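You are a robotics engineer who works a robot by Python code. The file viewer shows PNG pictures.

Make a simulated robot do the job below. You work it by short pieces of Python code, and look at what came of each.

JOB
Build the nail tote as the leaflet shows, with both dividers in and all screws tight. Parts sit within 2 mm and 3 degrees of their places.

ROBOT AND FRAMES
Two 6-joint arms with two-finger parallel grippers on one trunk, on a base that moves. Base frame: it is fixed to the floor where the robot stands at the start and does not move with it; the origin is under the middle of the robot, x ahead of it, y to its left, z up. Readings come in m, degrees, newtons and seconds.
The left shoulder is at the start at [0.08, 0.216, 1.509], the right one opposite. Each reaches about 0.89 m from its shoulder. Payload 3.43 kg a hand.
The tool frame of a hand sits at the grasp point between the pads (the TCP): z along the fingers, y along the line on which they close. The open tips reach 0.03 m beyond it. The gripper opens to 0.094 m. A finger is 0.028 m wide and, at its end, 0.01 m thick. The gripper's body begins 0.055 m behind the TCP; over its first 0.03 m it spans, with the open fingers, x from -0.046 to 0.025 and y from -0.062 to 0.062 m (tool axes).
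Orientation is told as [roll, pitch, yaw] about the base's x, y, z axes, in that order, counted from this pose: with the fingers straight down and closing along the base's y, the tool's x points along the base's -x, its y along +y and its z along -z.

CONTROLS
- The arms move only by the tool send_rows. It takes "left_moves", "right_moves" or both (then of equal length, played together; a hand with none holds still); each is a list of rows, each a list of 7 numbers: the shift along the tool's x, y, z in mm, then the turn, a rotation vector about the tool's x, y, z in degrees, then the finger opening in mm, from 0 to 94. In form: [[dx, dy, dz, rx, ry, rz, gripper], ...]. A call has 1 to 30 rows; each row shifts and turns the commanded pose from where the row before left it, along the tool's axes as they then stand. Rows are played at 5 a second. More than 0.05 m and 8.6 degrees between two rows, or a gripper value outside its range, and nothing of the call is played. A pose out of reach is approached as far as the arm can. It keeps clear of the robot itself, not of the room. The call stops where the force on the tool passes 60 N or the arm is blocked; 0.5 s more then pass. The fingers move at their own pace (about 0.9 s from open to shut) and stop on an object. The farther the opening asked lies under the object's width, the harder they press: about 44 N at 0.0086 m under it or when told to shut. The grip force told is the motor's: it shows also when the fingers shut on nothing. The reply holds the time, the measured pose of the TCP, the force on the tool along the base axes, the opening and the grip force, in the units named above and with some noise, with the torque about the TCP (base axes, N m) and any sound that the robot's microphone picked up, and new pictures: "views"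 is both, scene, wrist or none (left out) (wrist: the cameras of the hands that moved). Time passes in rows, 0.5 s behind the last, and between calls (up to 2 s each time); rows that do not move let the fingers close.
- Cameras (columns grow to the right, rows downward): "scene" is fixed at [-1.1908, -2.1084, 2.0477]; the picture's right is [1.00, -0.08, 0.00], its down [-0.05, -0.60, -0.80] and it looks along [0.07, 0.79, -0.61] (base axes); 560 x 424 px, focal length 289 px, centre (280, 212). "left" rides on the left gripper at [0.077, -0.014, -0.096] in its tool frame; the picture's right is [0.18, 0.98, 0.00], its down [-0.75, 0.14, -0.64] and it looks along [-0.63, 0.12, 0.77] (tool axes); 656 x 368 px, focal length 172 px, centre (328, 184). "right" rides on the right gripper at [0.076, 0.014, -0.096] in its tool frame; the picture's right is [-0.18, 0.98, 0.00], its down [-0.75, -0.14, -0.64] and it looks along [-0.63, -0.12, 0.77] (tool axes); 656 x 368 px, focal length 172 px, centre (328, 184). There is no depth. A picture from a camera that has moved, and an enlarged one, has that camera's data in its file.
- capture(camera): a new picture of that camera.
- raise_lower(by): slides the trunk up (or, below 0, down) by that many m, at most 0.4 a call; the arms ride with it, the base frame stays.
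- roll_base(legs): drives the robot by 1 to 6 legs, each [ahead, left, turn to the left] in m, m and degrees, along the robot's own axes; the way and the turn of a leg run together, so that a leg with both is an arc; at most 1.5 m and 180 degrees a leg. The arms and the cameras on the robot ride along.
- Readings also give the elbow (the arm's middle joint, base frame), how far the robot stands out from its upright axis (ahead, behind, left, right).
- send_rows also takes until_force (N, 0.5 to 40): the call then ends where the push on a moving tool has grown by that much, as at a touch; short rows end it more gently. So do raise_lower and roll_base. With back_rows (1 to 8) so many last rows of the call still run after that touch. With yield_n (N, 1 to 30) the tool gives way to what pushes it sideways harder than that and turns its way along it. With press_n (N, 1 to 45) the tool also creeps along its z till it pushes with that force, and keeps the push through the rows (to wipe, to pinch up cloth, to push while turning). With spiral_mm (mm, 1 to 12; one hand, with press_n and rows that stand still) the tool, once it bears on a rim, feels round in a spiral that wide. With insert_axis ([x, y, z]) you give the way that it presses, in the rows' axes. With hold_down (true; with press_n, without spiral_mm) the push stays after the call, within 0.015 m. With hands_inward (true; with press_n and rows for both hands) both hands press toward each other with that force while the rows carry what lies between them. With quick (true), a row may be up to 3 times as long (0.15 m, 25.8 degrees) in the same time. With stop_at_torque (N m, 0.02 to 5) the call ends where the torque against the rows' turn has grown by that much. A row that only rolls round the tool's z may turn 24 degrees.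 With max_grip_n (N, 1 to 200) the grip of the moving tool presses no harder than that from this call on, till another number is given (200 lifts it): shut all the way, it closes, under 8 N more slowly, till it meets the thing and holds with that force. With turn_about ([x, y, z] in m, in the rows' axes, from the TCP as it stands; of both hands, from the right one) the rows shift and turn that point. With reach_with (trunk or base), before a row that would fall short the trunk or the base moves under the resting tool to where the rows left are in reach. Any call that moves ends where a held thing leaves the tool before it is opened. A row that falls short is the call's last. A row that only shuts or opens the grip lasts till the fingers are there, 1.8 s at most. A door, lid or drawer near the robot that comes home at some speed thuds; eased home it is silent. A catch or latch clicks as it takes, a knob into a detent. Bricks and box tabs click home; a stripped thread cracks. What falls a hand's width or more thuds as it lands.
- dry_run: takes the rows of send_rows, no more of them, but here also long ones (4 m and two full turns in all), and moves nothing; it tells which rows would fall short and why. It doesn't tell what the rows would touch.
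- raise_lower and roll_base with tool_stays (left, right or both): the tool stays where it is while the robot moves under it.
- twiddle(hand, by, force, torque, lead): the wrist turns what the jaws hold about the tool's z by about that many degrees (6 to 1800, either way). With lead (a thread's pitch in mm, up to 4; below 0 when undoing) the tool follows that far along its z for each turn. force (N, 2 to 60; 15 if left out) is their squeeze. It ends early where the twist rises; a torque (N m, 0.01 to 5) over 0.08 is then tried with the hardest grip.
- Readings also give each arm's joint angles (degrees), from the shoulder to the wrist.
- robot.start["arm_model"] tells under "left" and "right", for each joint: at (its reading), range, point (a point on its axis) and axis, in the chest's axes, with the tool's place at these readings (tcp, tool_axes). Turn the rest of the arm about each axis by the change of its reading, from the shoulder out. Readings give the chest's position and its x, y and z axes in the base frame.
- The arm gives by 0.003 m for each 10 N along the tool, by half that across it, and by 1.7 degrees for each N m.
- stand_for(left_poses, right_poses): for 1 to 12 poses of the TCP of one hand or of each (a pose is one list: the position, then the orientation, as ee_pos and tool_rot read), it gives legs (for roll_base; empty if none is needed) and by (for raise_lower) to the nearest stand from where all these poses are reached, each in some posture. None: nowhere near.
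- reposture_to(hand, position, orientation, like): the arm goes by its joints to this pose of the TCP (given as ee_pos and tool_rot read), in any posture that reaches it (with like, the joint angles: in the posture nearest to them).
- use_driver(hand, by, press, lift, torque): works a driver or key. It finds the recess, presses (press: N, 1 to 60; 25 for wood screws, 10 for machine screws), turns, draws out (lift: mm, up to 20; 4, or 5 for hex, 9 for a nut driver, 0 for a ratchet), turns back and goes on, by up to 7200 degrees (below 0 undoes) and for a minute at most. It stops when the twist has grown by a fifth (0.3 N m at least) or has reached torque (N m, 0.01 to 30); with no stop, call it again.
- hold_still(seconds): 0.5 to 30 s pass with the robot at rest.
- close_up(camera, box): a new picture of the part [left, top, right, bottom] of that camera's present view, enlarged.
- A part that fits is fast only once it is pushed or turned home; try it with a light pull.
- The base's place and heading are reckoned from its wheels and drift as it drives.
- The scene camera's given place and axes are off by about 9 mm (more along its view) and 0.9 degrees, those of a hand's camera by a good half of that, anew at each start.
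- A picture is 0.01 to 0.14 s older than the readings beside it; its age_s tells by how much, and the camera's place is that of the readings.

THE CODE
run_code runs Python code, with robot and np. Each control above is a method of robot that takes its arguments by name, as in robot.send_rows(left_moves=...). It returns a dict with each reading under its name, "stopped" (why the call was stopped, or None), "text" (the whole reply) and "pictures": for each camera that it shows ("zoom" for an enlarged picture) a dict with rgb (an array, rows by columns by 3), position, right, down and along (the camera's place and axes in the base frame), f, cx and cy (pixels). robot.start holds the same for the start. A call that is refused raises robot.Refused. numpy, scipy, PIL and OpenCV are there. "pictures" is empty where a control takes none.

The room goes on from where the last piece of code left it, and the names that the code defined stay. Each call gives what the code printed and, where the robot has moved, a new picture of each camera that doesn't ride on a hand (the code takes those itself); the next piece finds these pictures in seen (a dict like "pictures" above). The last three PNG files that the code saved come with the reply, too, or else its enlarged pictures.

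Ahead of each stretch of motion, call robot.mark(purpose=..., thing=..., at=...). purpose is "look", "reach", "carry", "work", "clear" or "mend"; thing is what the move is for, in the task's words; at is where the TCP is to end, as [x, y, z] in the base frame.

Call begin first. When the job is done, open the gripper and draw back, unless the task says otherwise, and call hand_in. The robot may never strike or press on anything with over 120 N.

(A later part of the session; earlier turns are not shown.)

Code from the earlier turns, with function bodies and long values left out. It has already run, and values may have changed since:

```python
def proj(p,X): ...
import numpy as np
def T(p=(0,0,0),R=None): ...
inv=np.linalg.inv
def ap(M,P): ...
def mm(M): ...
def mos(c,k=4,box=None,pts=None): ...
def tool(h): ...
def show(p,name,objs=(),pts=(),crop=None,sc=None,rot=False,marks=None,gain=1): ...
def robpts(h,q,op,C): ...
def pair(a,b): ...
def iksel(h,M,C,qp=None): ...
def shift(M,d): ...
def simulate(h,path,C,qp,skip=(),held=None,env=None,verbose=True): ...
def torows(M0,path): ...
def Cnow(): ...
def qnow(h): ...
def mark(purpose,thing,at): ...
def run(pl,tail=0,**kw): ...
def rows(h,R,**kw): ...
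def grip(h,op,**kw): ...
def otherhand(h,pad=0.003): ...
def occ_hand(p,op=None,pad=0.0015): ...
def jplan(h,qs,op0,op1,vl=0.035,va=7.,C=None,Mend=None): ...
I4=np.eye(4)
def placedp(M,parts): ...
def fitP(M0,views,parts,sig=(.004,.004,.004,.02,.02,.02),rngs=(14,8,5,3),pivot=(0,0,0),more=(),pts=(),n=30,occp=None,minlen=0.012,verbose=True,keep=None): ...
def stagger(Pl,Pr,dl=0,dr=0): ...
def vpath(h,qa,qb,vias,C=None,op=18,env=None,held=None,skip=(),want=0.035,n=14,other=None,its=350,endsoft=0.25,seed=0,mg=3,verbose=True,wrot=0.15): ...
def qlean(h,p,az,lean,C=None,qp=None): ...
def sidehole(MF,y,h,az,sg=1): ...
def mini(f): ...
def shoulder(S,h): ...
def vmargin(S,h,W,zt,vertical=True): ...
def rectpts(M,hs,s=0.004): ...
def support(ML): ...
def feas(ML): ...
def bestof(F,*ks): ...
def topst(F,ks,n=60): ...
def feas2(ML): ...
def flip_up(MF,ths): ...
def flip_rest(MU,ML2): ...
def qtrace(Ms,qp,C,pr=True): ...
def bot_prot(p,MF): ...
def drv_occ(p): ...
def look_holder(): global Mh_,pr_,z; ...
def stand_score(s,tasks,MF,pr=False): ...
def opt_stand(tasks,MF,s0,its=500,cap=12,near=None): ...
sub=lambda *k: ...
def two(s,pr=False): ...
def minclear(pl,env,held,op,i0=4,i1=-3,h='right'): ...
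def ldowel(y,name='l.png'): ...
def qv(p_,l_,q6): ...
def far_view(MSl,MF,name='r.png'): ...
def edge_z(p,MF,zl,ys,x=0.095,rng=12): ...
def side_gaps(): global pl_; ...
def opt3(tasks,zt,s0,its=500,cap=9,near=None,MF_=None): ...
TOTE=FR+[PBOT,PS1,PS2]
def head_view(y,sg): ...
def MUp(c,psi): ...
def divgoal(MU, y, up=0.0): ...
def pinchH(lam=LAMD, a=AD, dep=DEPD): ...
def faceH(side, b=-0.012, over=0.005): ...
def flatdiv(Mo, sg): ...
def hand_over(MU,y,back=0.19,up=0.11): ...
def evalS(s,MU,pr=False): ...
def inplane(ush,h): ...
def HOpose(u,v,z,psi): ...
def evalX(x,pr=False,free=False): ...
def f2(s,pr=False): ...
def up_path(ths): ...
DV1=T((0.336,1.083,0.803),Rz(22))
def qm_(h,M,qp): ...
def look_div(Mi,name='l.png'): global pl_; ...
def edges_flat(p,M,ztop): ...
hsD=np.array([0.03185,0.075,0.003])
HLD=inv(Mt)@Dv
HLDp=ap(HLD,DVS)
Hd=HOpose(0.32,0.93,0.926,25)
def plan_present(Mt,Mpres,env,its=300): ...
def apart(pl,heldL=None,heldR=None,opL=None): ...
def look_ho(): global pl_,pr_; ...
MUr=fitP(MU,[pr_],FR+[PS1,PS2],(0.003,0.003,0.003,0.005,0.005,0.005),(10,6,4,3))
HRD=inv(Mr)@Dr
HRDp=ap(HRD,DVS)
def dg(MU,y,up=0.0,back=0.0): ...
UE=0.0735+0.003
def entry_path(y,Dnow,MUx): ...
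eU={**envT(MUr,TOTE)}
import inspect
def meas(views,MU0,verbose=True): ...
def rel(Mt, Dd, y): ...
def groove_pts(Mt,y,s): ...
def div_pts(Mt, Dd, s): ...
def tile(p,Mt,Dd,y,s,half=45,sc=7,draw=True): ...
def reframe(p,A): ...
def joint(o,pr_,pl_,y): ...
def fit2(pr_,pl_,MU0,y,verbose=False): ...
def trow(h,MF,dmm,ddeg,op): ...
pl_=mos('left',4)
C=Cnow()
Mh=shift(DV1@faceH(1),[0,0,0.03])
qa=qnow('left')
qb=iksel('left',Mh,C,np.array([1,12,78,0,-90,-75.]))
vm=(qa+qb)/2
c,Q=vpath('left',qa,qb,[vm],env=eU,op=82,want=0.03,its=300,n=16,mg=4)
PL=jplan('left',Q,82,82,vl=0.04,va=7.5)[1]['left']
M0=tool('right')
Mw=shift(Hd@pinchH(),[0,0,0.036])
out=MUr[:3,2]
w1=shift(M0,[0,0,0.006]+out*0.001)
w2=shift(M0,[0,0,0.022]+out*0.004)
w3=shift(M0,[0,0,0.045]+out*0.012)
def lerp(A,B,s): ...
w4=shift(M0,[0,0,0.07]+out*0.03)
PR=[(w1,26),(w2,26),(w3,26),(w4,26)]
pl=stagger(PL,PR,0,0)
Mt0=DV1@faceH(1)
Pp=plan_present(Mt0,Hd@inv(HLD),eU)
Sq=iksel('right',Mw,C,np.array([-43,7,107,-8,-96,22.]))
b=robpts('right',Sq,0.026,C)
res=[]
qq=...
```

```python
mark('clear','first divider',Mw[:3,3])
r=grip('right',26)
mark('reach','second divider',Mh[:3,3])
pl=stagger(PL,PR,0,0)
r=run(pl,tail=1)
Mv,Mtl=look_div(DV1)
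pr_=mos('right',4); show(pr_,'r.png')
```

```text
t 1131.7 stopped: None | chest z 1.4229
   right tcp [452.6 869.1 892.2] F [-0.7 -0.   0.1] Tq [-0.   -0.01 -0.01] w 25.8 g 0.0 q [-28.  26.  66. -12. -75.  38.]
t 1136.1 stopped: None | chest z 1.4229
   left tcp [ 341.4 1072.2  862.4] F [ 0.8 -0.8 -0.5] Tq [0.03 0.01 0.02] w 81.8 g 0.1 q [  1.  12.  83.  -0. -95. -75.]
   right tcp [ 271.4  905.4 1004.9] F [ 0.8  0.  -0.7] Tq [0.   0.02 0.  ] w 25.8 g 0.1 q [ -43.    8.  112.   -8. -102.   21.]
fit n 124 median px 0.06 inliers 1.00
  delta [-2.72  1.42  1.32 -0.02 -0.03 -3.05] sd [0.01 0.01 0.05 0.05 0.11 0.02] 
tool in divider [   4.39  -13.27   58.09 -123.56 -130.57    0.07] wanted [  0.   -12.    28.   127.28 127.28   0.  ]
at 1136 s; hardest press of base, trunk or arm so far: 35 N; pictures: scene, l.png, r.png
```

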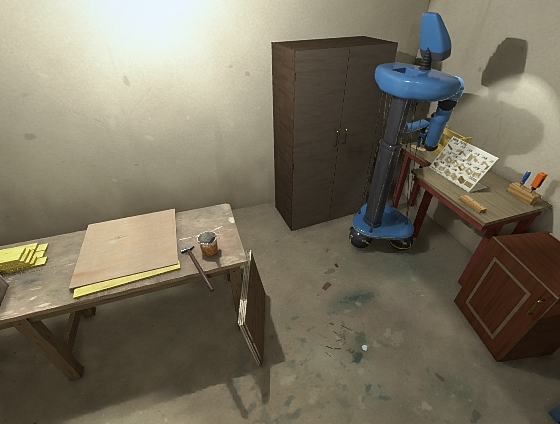

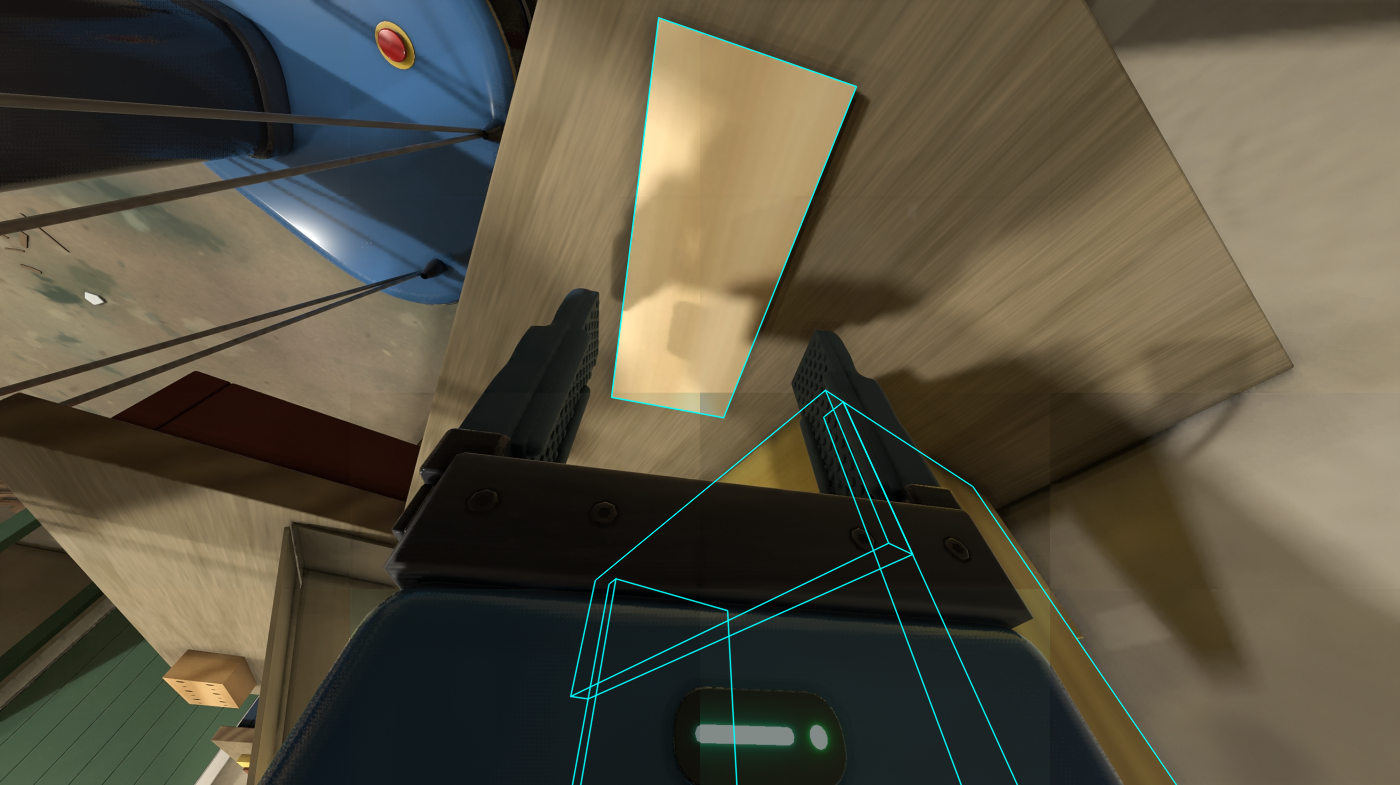

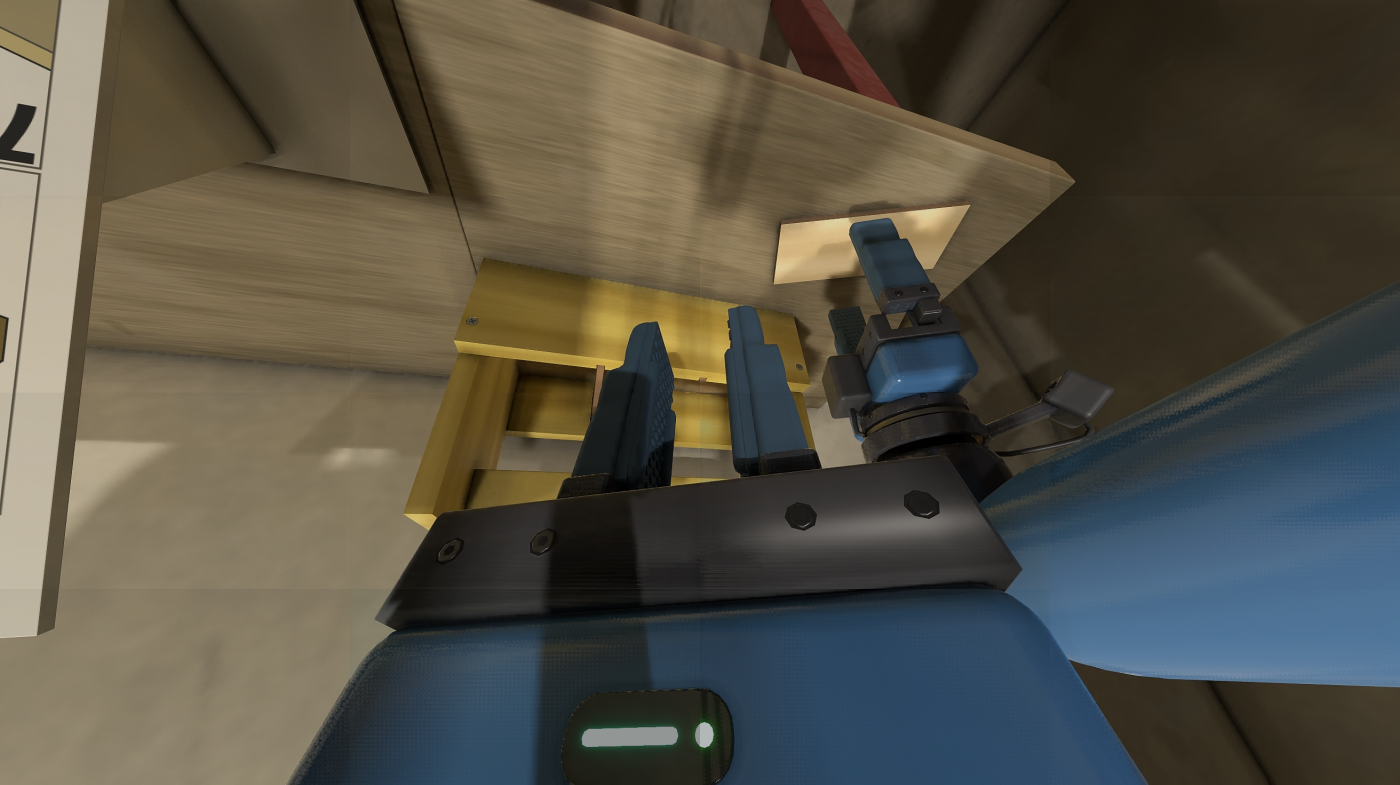

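```python
Mg=Mv@faceH(1); print(mm(Mg)); Mg[2,3]=0.8345
M0=Mtl.copy()
P=[(lerp(M0,shift(Mg,[0,0,0.012]),0.5),82),(shift(Mg,[0,0,0.012]),82),(shift(Mg,[0,0,0.004]),82),(Mg,82)]
mark('reach','second divider',Mg[:3,3])
R=torows(M0,P)+[[0,0,1.3,0,0,0,82]]*7
for x in R[:4]: print(np.round(x,2))
r=rows('left',R,until_force=3)
```

```text
[ 336.82 1071.96  832.32  104.57  146.46    0.02]
[ 0.73 -2.13  7.96 -0.1  -0.07  1.58 82.  ]
[ 0.68 -2.16  7.96 -0.1  -0.07  1.58 82.  ]
[ 0. -0.  8. -0. -0. -0. 82.]
[ 0. -0.  4. -0. -0. -0. 82.]
t 1138.8 stopped: stopped in row 9 (left hand): the force on the tool changed by as much as was asked; the commanded pose now lies on the row's line, as far along as the tool got | chest z 1.4228
   left tcp [ 337.9 1069.8  830.9] F [-0.6  0.1  0.3] Tq [-0.    0.07  0.01] w 81.8 g 0.3 q [  1.  12.  78.   0. -90. -78.]
   > stopped in row 9 (left hand): the force on the tool changed by as much as was asked; the commanded pose now lies on the row's line, as far along as the tool got
at 1139 s; hardest press of base, trunk or arm so far: 35 N; pictures: scene
```

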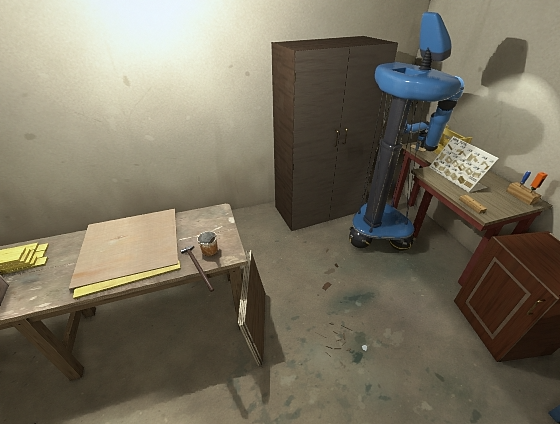

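```python
print('old HLD',mm(HLD))
r=rows('left',[[0,0,-0.7,0,0,0,82],[0,0,0,0,0,0,0]])
Mv,Mtl=look_div(Mv)
print('new',mm(inv(Mtl)@Mv))
```

```text
old HLD [  11.98   -0.15   26.67 -127.14 -127.39    0.32]
t 1140.2 stopped: None | chest z 1.4229
   left tcp [ 338.2 1070.   831.1] F [ 0.1 -0.3 -0.3] Tq [0.02 0.01 0.01] w 62.5 g 43.5 q [  2.  12.  78.   0. -90. -78.]
fit n 96 median px 0.05 inliers 1.00
  delta [ 0.44 -1.45 -0.02 -0.05 -0.03  0.13] sd [0.02 0.01 0.04 0.03 0.1  0.02] 
tool in divider [  0.22 -12.88  26.79 127.47 127.07  -0.16] wanted [  0.   -12.    28.   127.28 127.28   0.  ]
new [  12.92   -0.23   26.77 -127.47 -127.07    0.16]
at 1140 s; hardest press of base, trunk or arm so far: 35 N; pictures: scene, l.png
```

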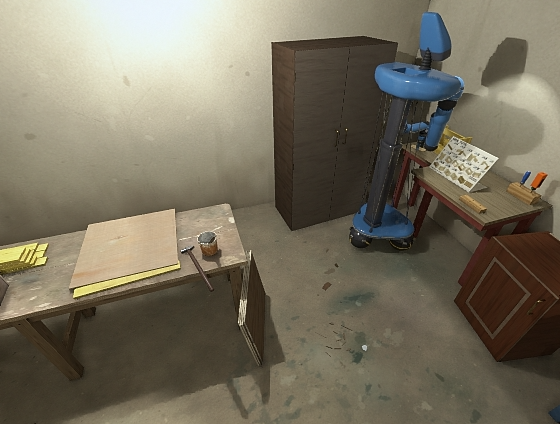

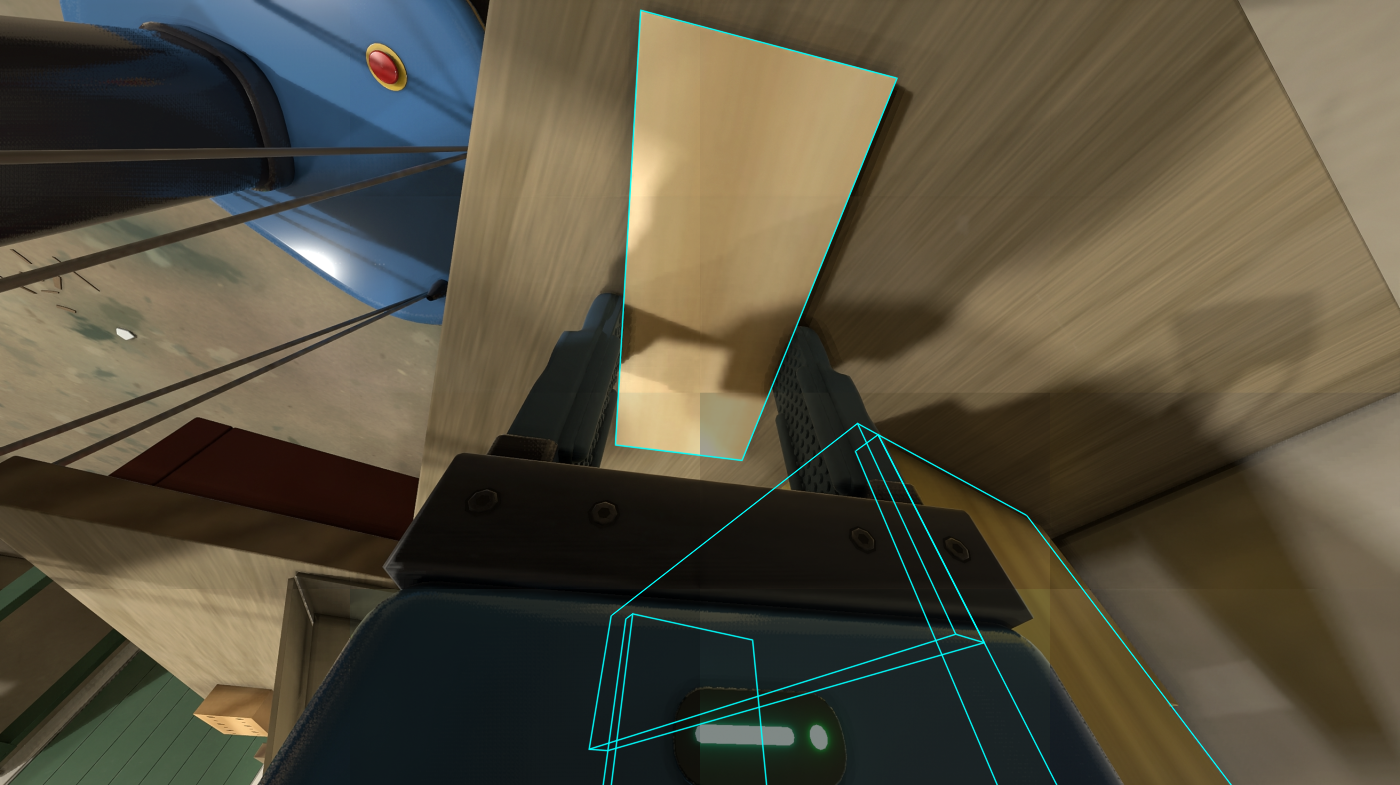

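```python
HLD_old=HLD.copy(); HLD=inv(Mtl)@Mv
HLDp=ap(HLD@inv(HLD_old),HLDp)
eU2={k:v for k,v in eU.items() if k!='div1'}
Mpres=Hd@inv(HLD)
Pp=plan_present(Mtl,Mpres,eU2)
C=Cnow(); b=robpts('right',qnow('right'),0.026,C); qq=qnow('left'); res=[]
for M_,o_ in Pp:
    qq=iksel('left',M_,C,qq); a=robpts('left',qq,0.064,C); a['held']=(ap(M_,HLDp),0.0); res.append(pair(a,b))
print([round(x[0]*1000) for x in res])
plL=({'left':tool('left')},{'left':Pp})
mc=minclear(plL,eU2,HLDp,64,i0=2,h='left'); print(mc)
if min(x[0] for x in res)>0.012 and mc[0]>0.015:
    mark('carry','second divider',Mpres[:3,3])
    r=run(plL,tail=1)
    Dl,Dr,Ml,Mr=look_ho()
```

```text
vpath cost 0.468 ends 0.026 0.033
[52, 48, 53, 62, 71, 69, 66, 65, 66, 60, 52, 46, 39, 34, 28, 25, 24, 25, 22, 18]
[9, 26, 26, 26, 27, 27, 26, 25, 26, 28, 30, 31, 32, 33, 33, 33, 32, 32, 32, 33] margin 12.5
(0.025, 12.473277231452244)
t 1144.9 stopped: None | chest z 1.4229
   left tcp [317.6 962.2 924.8] F [-0.1 -0.7 -0.5] Tq [-0.01  0.01  0.  ] w 62.5 g 44.3 q [ 16.   3.  68.  91. -88. -19.]
fit n 98 median px 0.25 inliers 0.93
  delta [ 0.13  0.09 -0.36 -0.31  0.29  0.  ] sd [0.02 0.01 0.04 0.04 0.13 0.02] 
slip in left [ 0.13  0.09 -0.36 -0.31  0.29  0.  ]
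fit n 110 median px 0.20 inliers 0.96
  delta [ 2.47 -1.09 -2.4   0.22 -0.22  0.33] sd [0.53 0.25 0.05 0.03 0.04 0.11] 
right off goal: by left [-13.34  -5.37 -33.5   -0.19   0.08   0.17] by right [-12.62  -2.85 -36.07  -0.05  -0.25  -0.11]
at 1145 s; hardest press of base, trunk or arm so far: 35 N; pictures: scene, l.png, r.png
```

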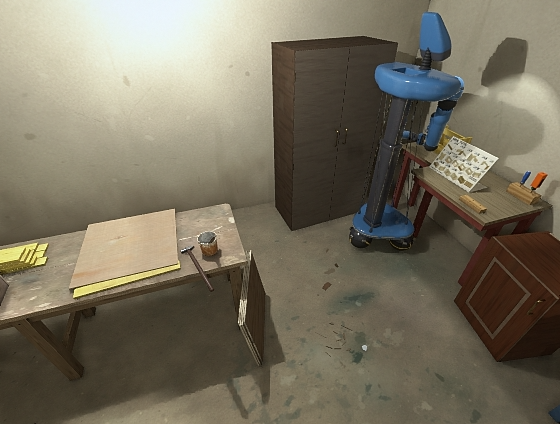

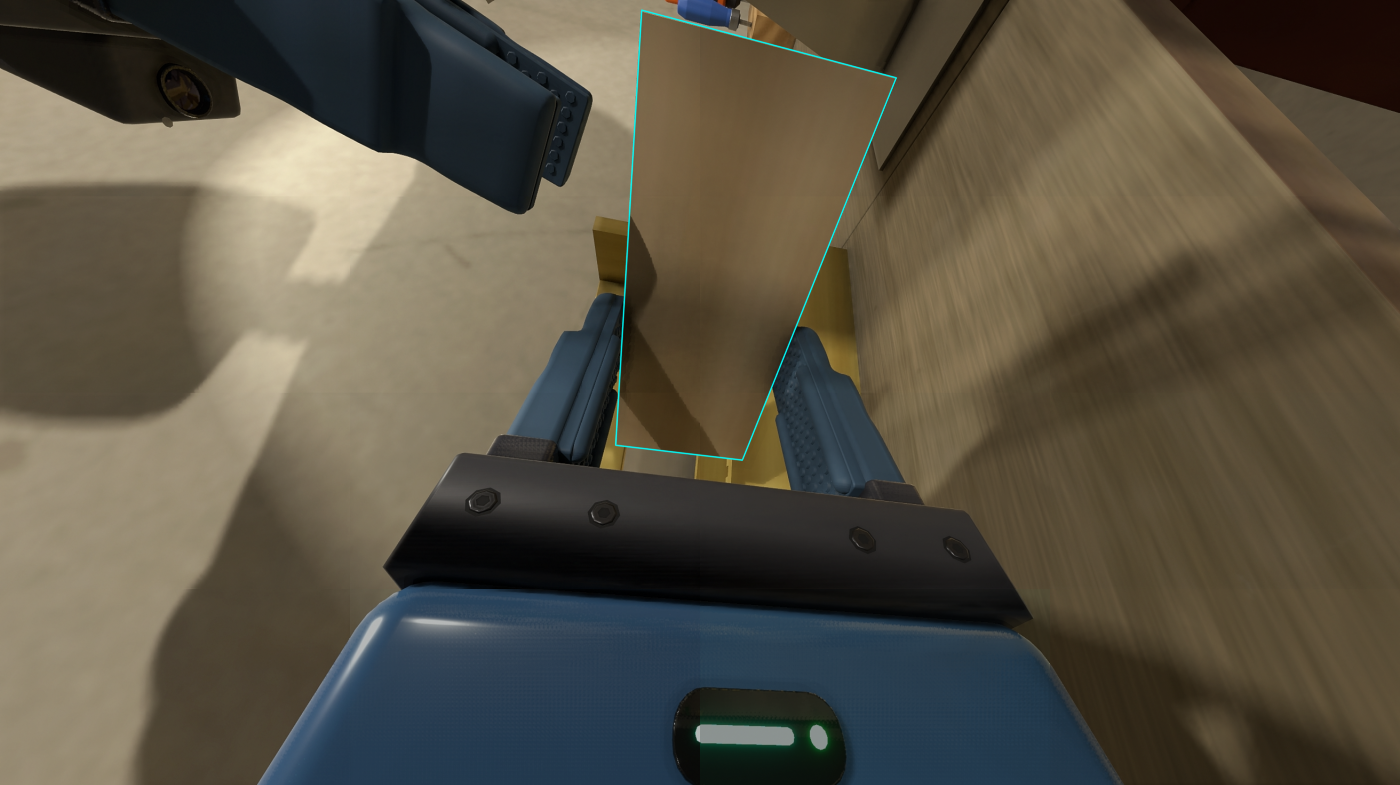

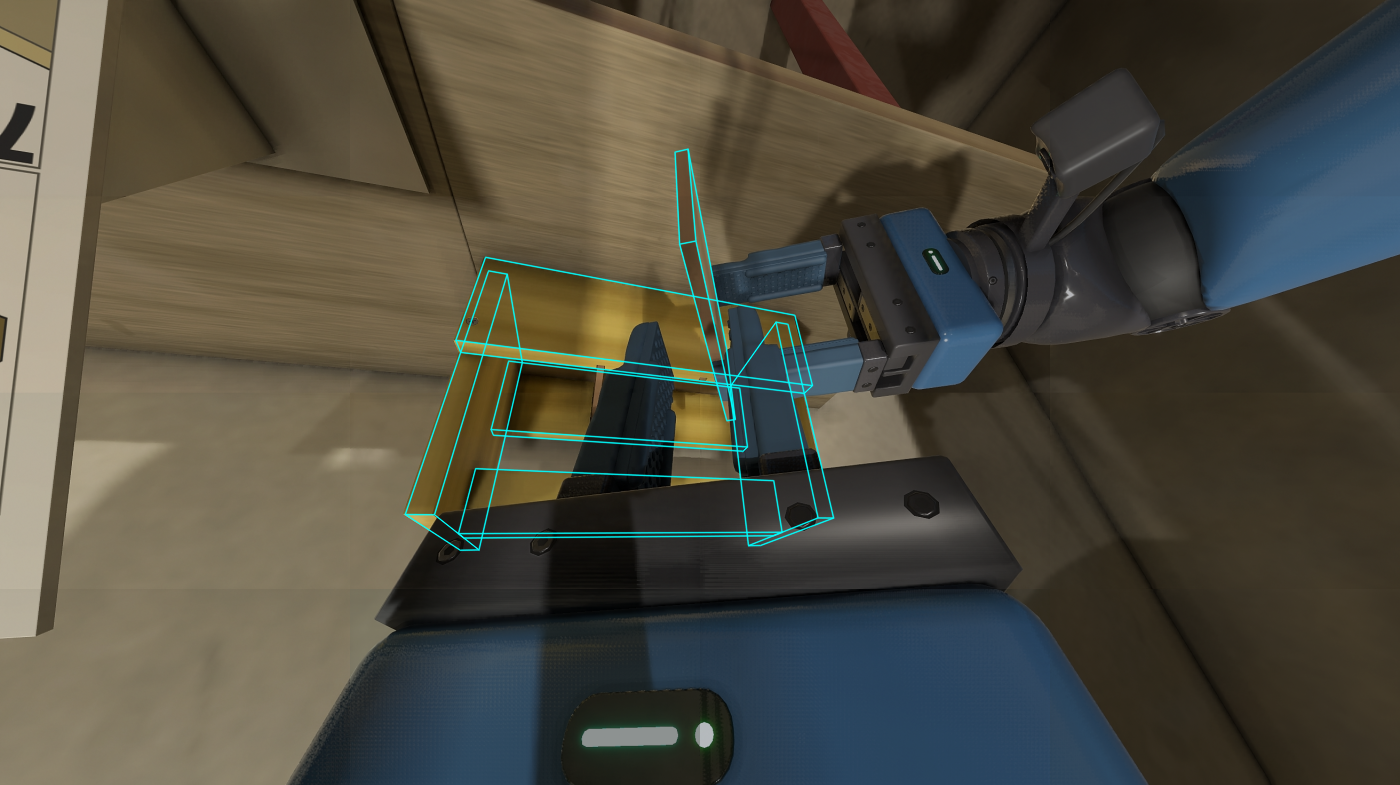

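```python
print('first in-hand vs nominal',mm(HRD@pinchH()), mm(inv(pinchH())@inv(HRD)))
mark('reach','second divider',(Dr@pinchH())[:3,3])
R=[[3.0,1.4,8,0,0,0,26],[5.5,1.45,14.5,0,0,0,26],[3.0,0,8,0,0,0,26],[1.4,0,3.6,0,0,0,26]]
r=rows('right',R,until_force=4)
Dl,Dr,Ml,Mr=look_ho()
```

```text
first in-hand vs nominal [ 0.95 -0.41  1.92 -0.23  0.1  -0.21] [-0.94  0.42 -1.92  0.23 -0.1   0.21]
t 1146.9 stopped: None | chest z 1.4229
   right tcp [270.8 906.7 969.8] F [-0.4  0.1 -0.3] Tq [-0.02  0.    0.  ] w 25.8 g 0.0 q [-44.   6. 108.  -8. -96.  22.]
fit n 82 median px 0.33 inliers 0.93
  delta [ 0.12 -0.09 -0.33 -0.17  0.1   0.11] sd [0.03 0.02 0.06 0.05 0.13 0.02] 
slip in left [ 0.12 -0.09 -0.33 -0.17  0.1   0.11]
fit n 32 median px 1.01 inliers 0.53
  delta [-0.32 -0.23 -0.3   0.17  0.15 -0.02] sd [0.56 0.32 0.14 0.09 0.1  0.15] 
right off goal: by left [-0.72 -3.68 -0.83 -0.02 -0.03 -0.07] by right [-0.42 -3.65 -0.61 -0.22 -0.01 -0.18]
at 1147 s; hardest press of base, trunk or arm so far: 35 N; pictures: scene, l.png, r.png
```

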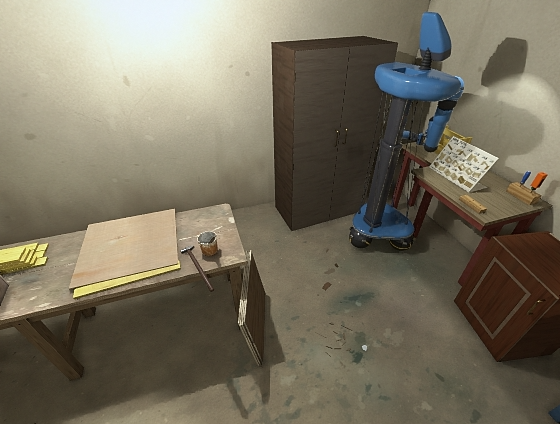

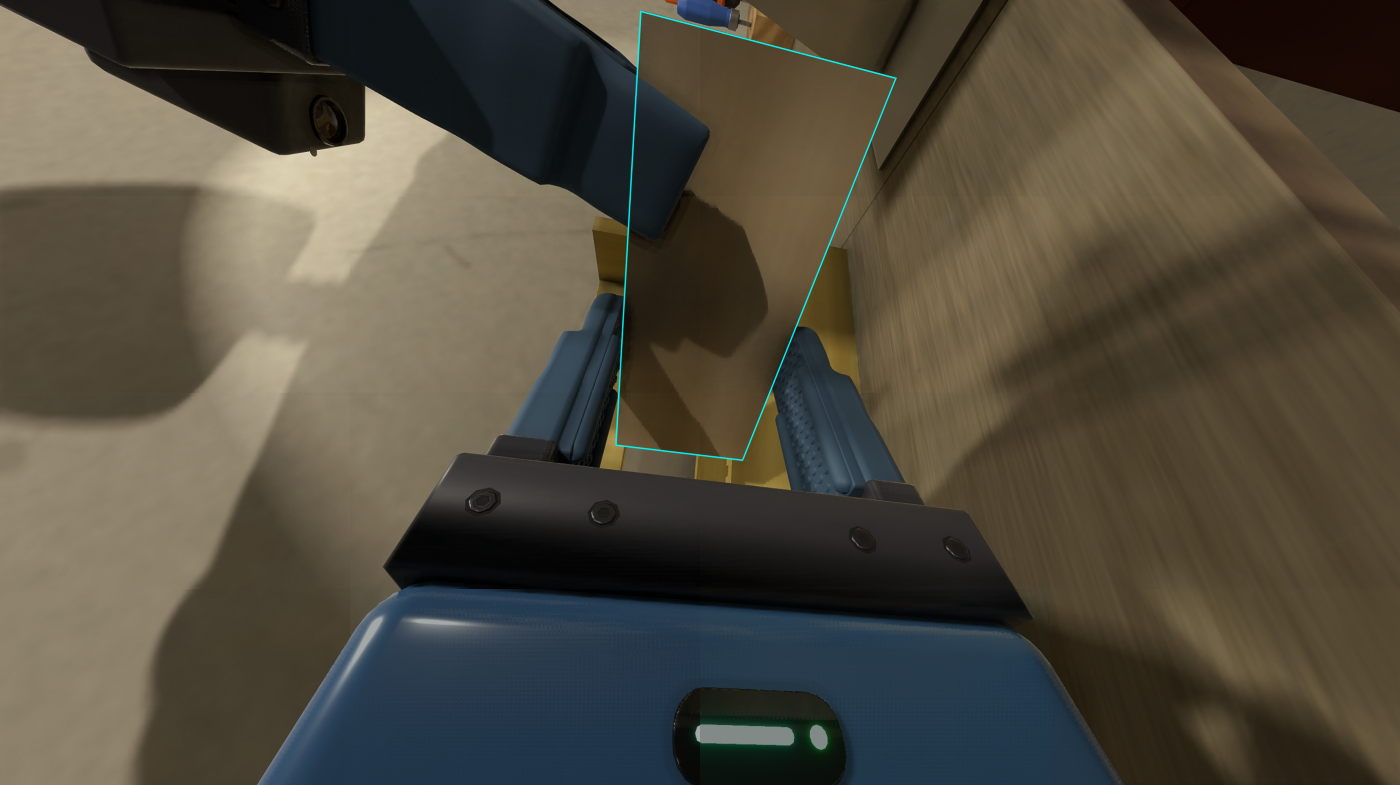

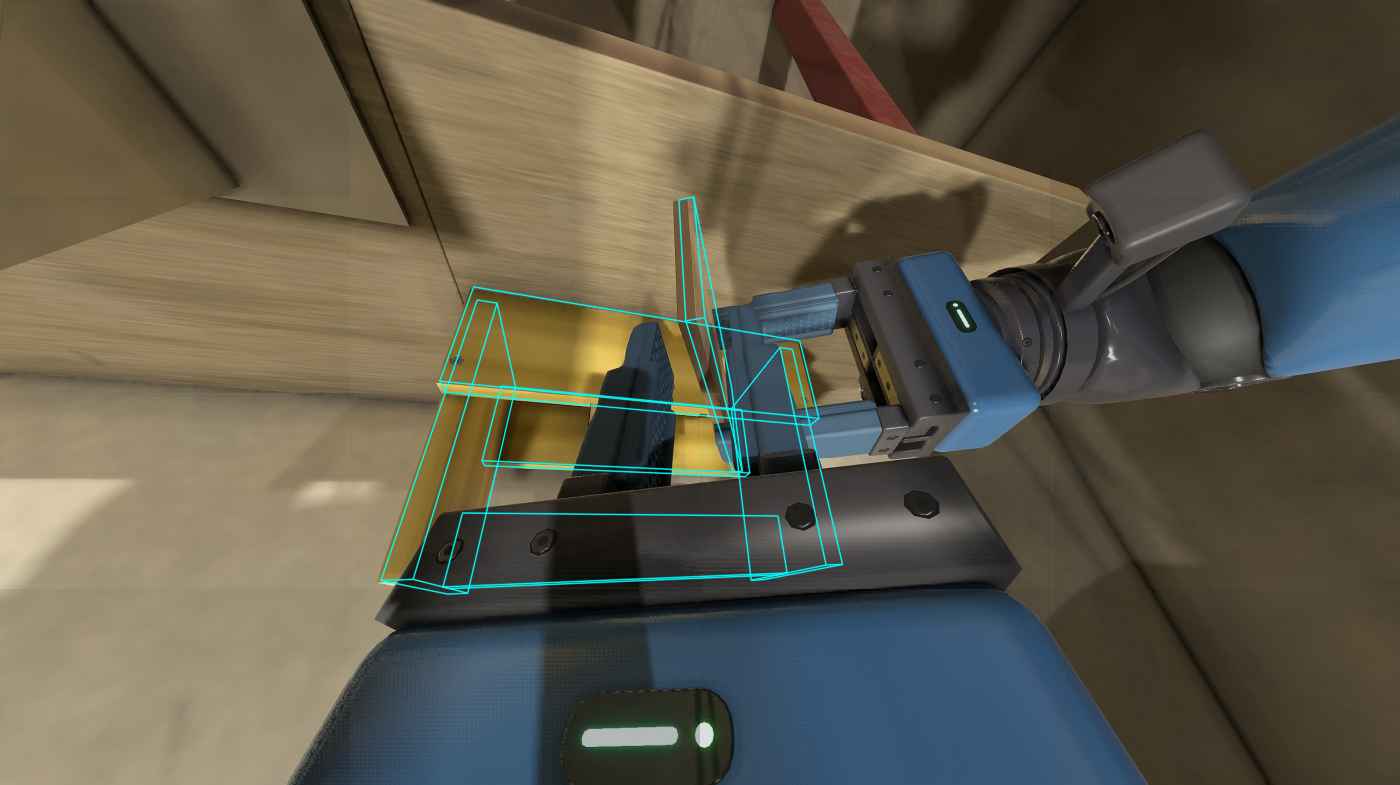

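```python
pr_=mos('right',4); Mr=pr_['WO']@pr_['toolO']; pr_['occ']=occ_hand(pr_)+otherhand('left')
Dr=fitP(Dl@T((0.001,-0.0005,-0.0025)),[pr_],[(I4,hsD)],sig=(0.002,0.002,0.002,0.003,0.003,0.003),rngs=(6,4,3,3),minlen=0.004)
print('off goal',mm(inv(Dr@pinchH())@Mr),' against first grip',mm(HRD@inv(Dr)@Mr) , mm(inv(Dr@inv(HRD))@Mr))
show(pr_,'r.png',objs=[(Dr,hsD)],crop=[1100,300,1600,950])
```

```text
fit n 101 median px 0.22 inliers 0.95
  delta [ 0.18 -0.61 -0.48  0.08 -0.09  0.35] sd [0.37 0.21 0.07 0.04 0.04 0.11] 
off goal [ 0.3  -0.7  -2.1   0.04 -0.38 -0.18]  against first grip [ 1.24 -1.12 -0.18 -0.19 -0.28 -0.38] [ 1.24 -1.12 -0.18 -0.19 -0.28 -0.38]
at 1147 s; hardest press of base, trunk or arm so far: 35 N; pictures: r.png
```

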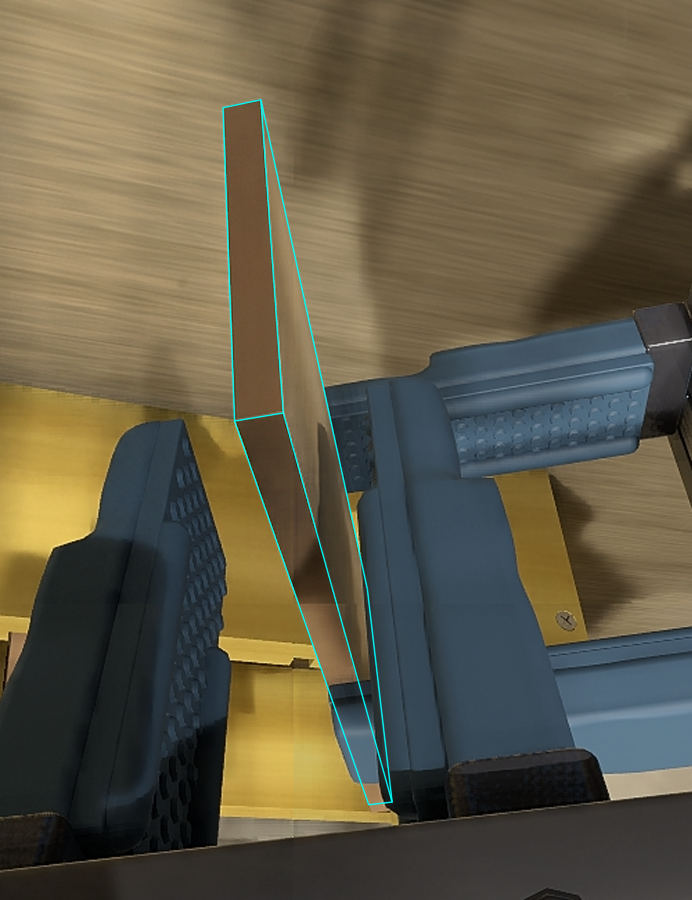

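```python
r=rows('right',[[-0.6,1.1,0.3,0,0,0,18],[0,0,0,0,0,0,0]])
print(r['left_force'],r['right_force'],r['right_grip_width'])
if r['right_grip_width']>0.003 and r['right_grip_force']>35:
    mark('clear','second divider',tool('left')[:3,3])
    r=grip('left',82)
pr_=mos('right',4); Mr=pr_['WO']@pr_['toolO']; pr_['occ']=occ_hand(pr_)+otherhand('left')
Dr=fitP(Mr@HRD,[pr_],[(I4,hsD)],sig=(0.002,0.002,0.002,0.006,0.006,0.006),rngs=(8,6,4,3),minlen=0.004)
print(mm(inv(HRD)@inv(Mr)@Dr))
show(pr_,'r.png',objs=[(Dr,hsD)],crop=[1100,300,1600,950])
```

```text
t 1147.8 stopped: None | chest z 1.4229
   right tcp [270.  908.7 968.3] F [-0.6 -0.8 -0.3] Tq [-0.02 -0.01 -0.05] w 4.6 g 43.7 q [-44.   6. 108.  -8. -95.  23.]
[0.2, 0.2, 0.0] [-0.4, -0.9, -0.3] 0.0046
t 1148.6 stopped: None | chest z 1.4229
   left tcp [317.7 962.5 924.4] F [0.3 0.7 0.2] Tq [ 0.01 -0.01 -0.02] w 81.8 g 0.0 q [ 16.   3.  68.  91. -88. -20.]
fit n 64 median px 0.13 inliers 0.95
  delta [ 0.37 -1.4  -0.2   0.15 -0.06  0.63] sd [0.59 0.31 0.12 0.08 0.05 0.18] 
[ 0.37 -1.4  -0.2   0.15 -0.06  0.63]
at 1149 s; hardest press of base, trunk or arm so far: 35 N; pictures: scene, r.png
```

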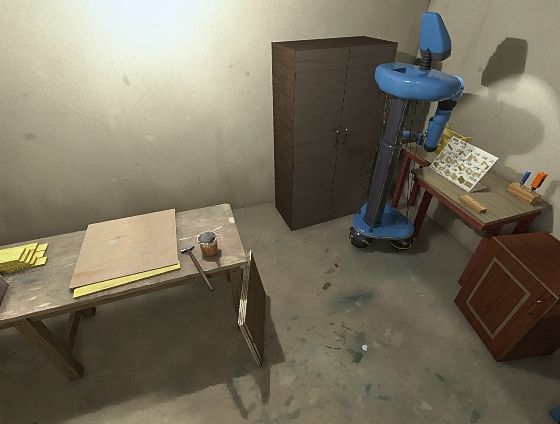

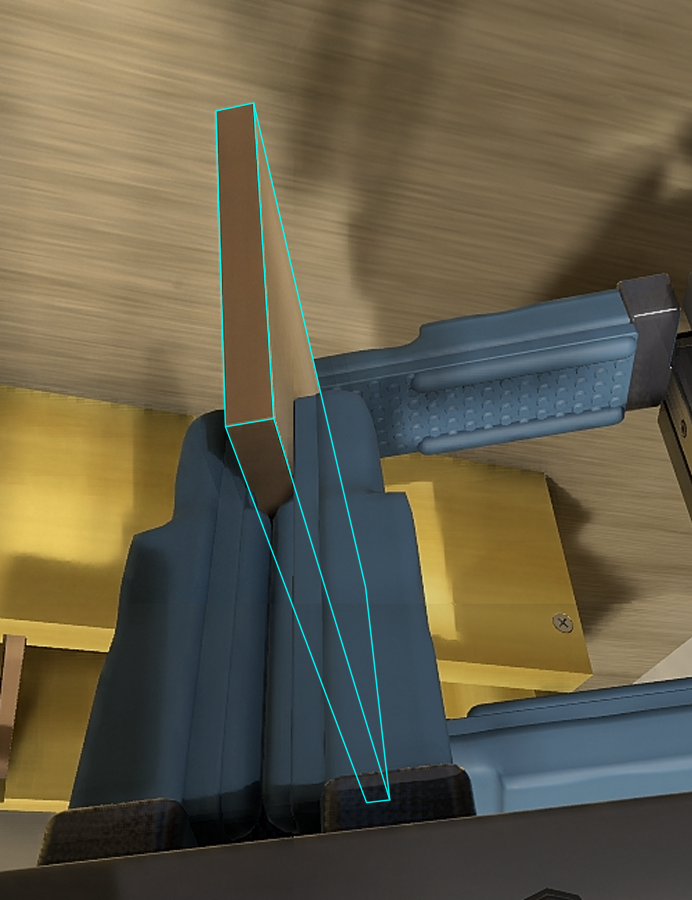

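```python
HRD_old=HRD.copy()
HRD=HRD_old@T((-0.0008,-0.0008,0))
HRDp=ap(HRD@inv(HRD_old),HRDp)
Dr=Mr@HRD
PR=entry_path(-0.045,Dr,MUr)
for M_,o_ in PR: print(np.round(M_[:3,3]*1000))
Ml=tool('left')
minclear(({'right':Mr},{'right':PR}),eU2,HRDp,6,i0=0)
def backL(d,side=0.0,up=0.0):
    return [(shift(Ml@T((side*s*s,0,-d*s)),[0,0,up*s*s]),82) for s in ((0.2,0.55,0.85,1) if d>0.07 else (0.3,0.8,1))]
for d,side in ((0.05,0),(0.075,0),(0.1,0),(0.075,0.03),(0.1,0.03),(0.075,-0.03),(0.1,-0.03)):
    PL=backL(d,side); pl=stagger(PL,PR,0,2); print(d,side,np.round(PL[-1][0][:3,3],3),end=' '); _=apart(pl,heldR=HRDp)
    Mc=PL[-1][0]; q=reframe(pl_,Mc@inv(pl_['WO']@pl_['toolO']))
    print('   px',np.round(proj(q,[ap(MUr,(0.095,-0.045,0.075)),ap(MUr,(0.095,-0.045,-0.075)),ap(MUr,(0.095,0.045,-0.07))])*1400/2624).tolist())
    minclear(({'left':Ml},{'left':PL}),eU2,None,82,i0=0,i1=None,h='left')
```

```text
[272. 916. 969.]
[275. 929. 971.]
[280. 943. 973.]
[284. 956. 975.]
[295. 966. 976.]
[323. 965. 975.]
[343. 964. 974.]
[351. 963. 974.]
[30, 22, 16, 12, 10, 9, 8, 8] margin 4.8
0.05 0 [0.297 1.008 0.924] [13, 36, 42, 28, 14, 4, 3, 2, 9, 15] (0.0154, ('fing', 'fing'))
   px [[725.0, 414.0], [695.0, 457.0], [702.0, 382.0]]
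[62, 62, 62] margin 19.2
0.075 0 [0.286 1.031 0.924] [13, 37, 52, 49, 37, 26, 15, 24, 33, 37] (0.0372, ('fing', 'fing'))
   px [[723.0, 392.0], [695.0, 440.0], [702.0, 370.0]]
[62, 62, 62, 62] margin 15.4
0.1 0 [0.276 1.053 0.924] [17, 51, 67, 65, 58, 49, 38, 43, 42, 44] (0.0438, ('fing', 'body'))
   px [[722.0, 373.0], [695.0, 425.0], [702.0, 358.0]]
[62, 62, 62, 62] margin 11.6
0.075 0.03 [0.259 1.018 0.924] [13, 36, 43, 43, 28, 16, 12, 28, 44, 49] (0.049, ('fing', 'cam'))
   px [[715.0, 419.0], [691.0, 457.0], [698.0, 388.0]]
[62, 62, 62, 62] margin 14.4
0.1 0.03 [0.248 1.041 0.924] [17, 46, 60, 54, 46, 40, 36, 45, 53, 55] (0.0549, ('fing', 'cam'))
   px [[714.0, 400.0], [691.0, 442.0], [698.0, 376.0]]
[62, 62, 62, 62] margin 10.3
0.075 -0.03 [0.313 1.043 0.924] [13, 37, 58, 66, 53, 40, 29, 29, 33, 37] (0.0369, ('fing', 'fing'))
   px [[732.0, 362.0], [700.0, 422.0], [707.0, 350.0]]
[62, 62, 62, 62] margin 16.2
0.1 -0.03 [0.303 1.066 0.924] [17, 51, 76, 76, 70, 60, 51, 46, 42, 43] (0.0434, ('fing', 'body'))
   px [[730.0, 344.0], [700.0, 407.0], [707.0, 339.0]]
[62, 62, 62, 62] margin 12.8
at 1149 s; hardest press of base, trunk or arm so far: 35 N; pictures: none, as the robot has not moved
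```

```python
PL=backL(0.09,-0.015); pl=stagger(PL,PR,0,2); _=apart(pl,heldR=HRDp)
S=simulate('right',pl[1]['right'],Cnow(),qnow('right'),verbose=False); print(np.round(S['qs']))
RL=torows(pl[0]['left'],pl[1]['left']); RR=torows(pl[0]['right'],pl[1]['right'])
d=robot.dry_run(left_moves=[[float(a) for a in x] for x in RL],right_moves=[[float(a) for a in x] for x in RR]); print(d['text'][:600])
Mend=dg(MUr,-0.045,0,0)@inv(HRD); print(iksel('right',dg(MUr,-0.045,UE,0)@inv(HRD),Cnow(),S['qs'][-1]), iksel('right',Mend,Cnow(),S['qs'][-1]))
```

```text
[16, 46, 69, 68, 56, 46, 36, 39, 41, 42] (0.0423, ('fing', 'body'))
[[-44.   7. 107.  -8. -95.  23.]
 [-44.   7. 107.  -8. -95.  23.]
 [-45.   8. 106. -10. -96.  26.]
 [-47.  10. 103. -12. -97.  34.]
 [-48.  13.  99. -14. -98.  42.]
 [-49.  16.  95. -16. -99.  49.]
 [-49.  19.  91. -17. -99.  53.]
 [-46.  22.  87. -16. -97.  51.]
 [-45.  24.  84. -16. -95.  50.]
 [-44.  25.  83. -16. -94.  49.]]
every row is in reach
[-35.6554  36.9968  60.7171 -13.9902 -83.2367  44.0804] [-35.6653  39.2603  42.7957 -15.0012 -68.0729  48.1224]
at 1149 s; hardest press of base, trunk or arm so far: 35 N; pictures: scene
```

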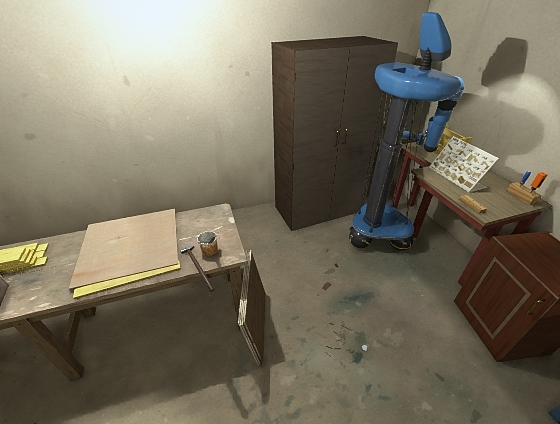

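```python
mark('carry','second divider',PR[-1][0][:3,3])
r=run(pl,tail=1)
pr_=mos('right',4); pl_=mos('left',4)
Mt,Dj,ql=fit2(pr_,pl_,MUr,-0.045)
show(pr_,'r.png',objs=[(Dj,hsD)]+placedp(Mt,TOTE),crop=[500,200,2100,1100])
show(ql,'l.png',objs=[(Dj,hsD)]+placedp(Mt,TOTE),crop=[950,250,1700,950])
```

```text
t 1151.0 stopped: None | chest z 1.4222
   left tcp [ 294.8 1050.3  925.5] F [ 0.3  0.7 -0.3] Tq [-0.   -0.01 -0.02] w 81.8 g 0.0 q [  31.    7.   64.   86. -101.  -20.]
   right tcp [349.4 964.1 974.8] F [ 0.1 -0.  -0.4] Tq [-0.01  0.02 -0.02] w 4.6 g 43.9 q [-44.  24.  83. -16. -95.  49.]
fit n 426 median px 0.09 inliers 0.90
  delta [-0.67 -1.15 -0.74  0.12  0.03  0.03] sd [0.02 0.09 0.1  0.06 0.02 0.01] 
fit n 200 median px 0.14 inliers 0.93
  delta [-2.    1.03  0.1   0.21  0.14 -0.23] sd [0.02 0.04 0.03 0.02 0.04 0.02] 
rel [-82.62  -1.33 104.41  -0.     0.21   0.02]
 end 1 [ -8.85  -1.32 104.3 ]
 end -1 [ -9.39  -1.33 104.3 ]
at 1151 s; hardest press of base, trunk or arm so far: 35 N; pictures: scene, t.png, r.png, l.png
```

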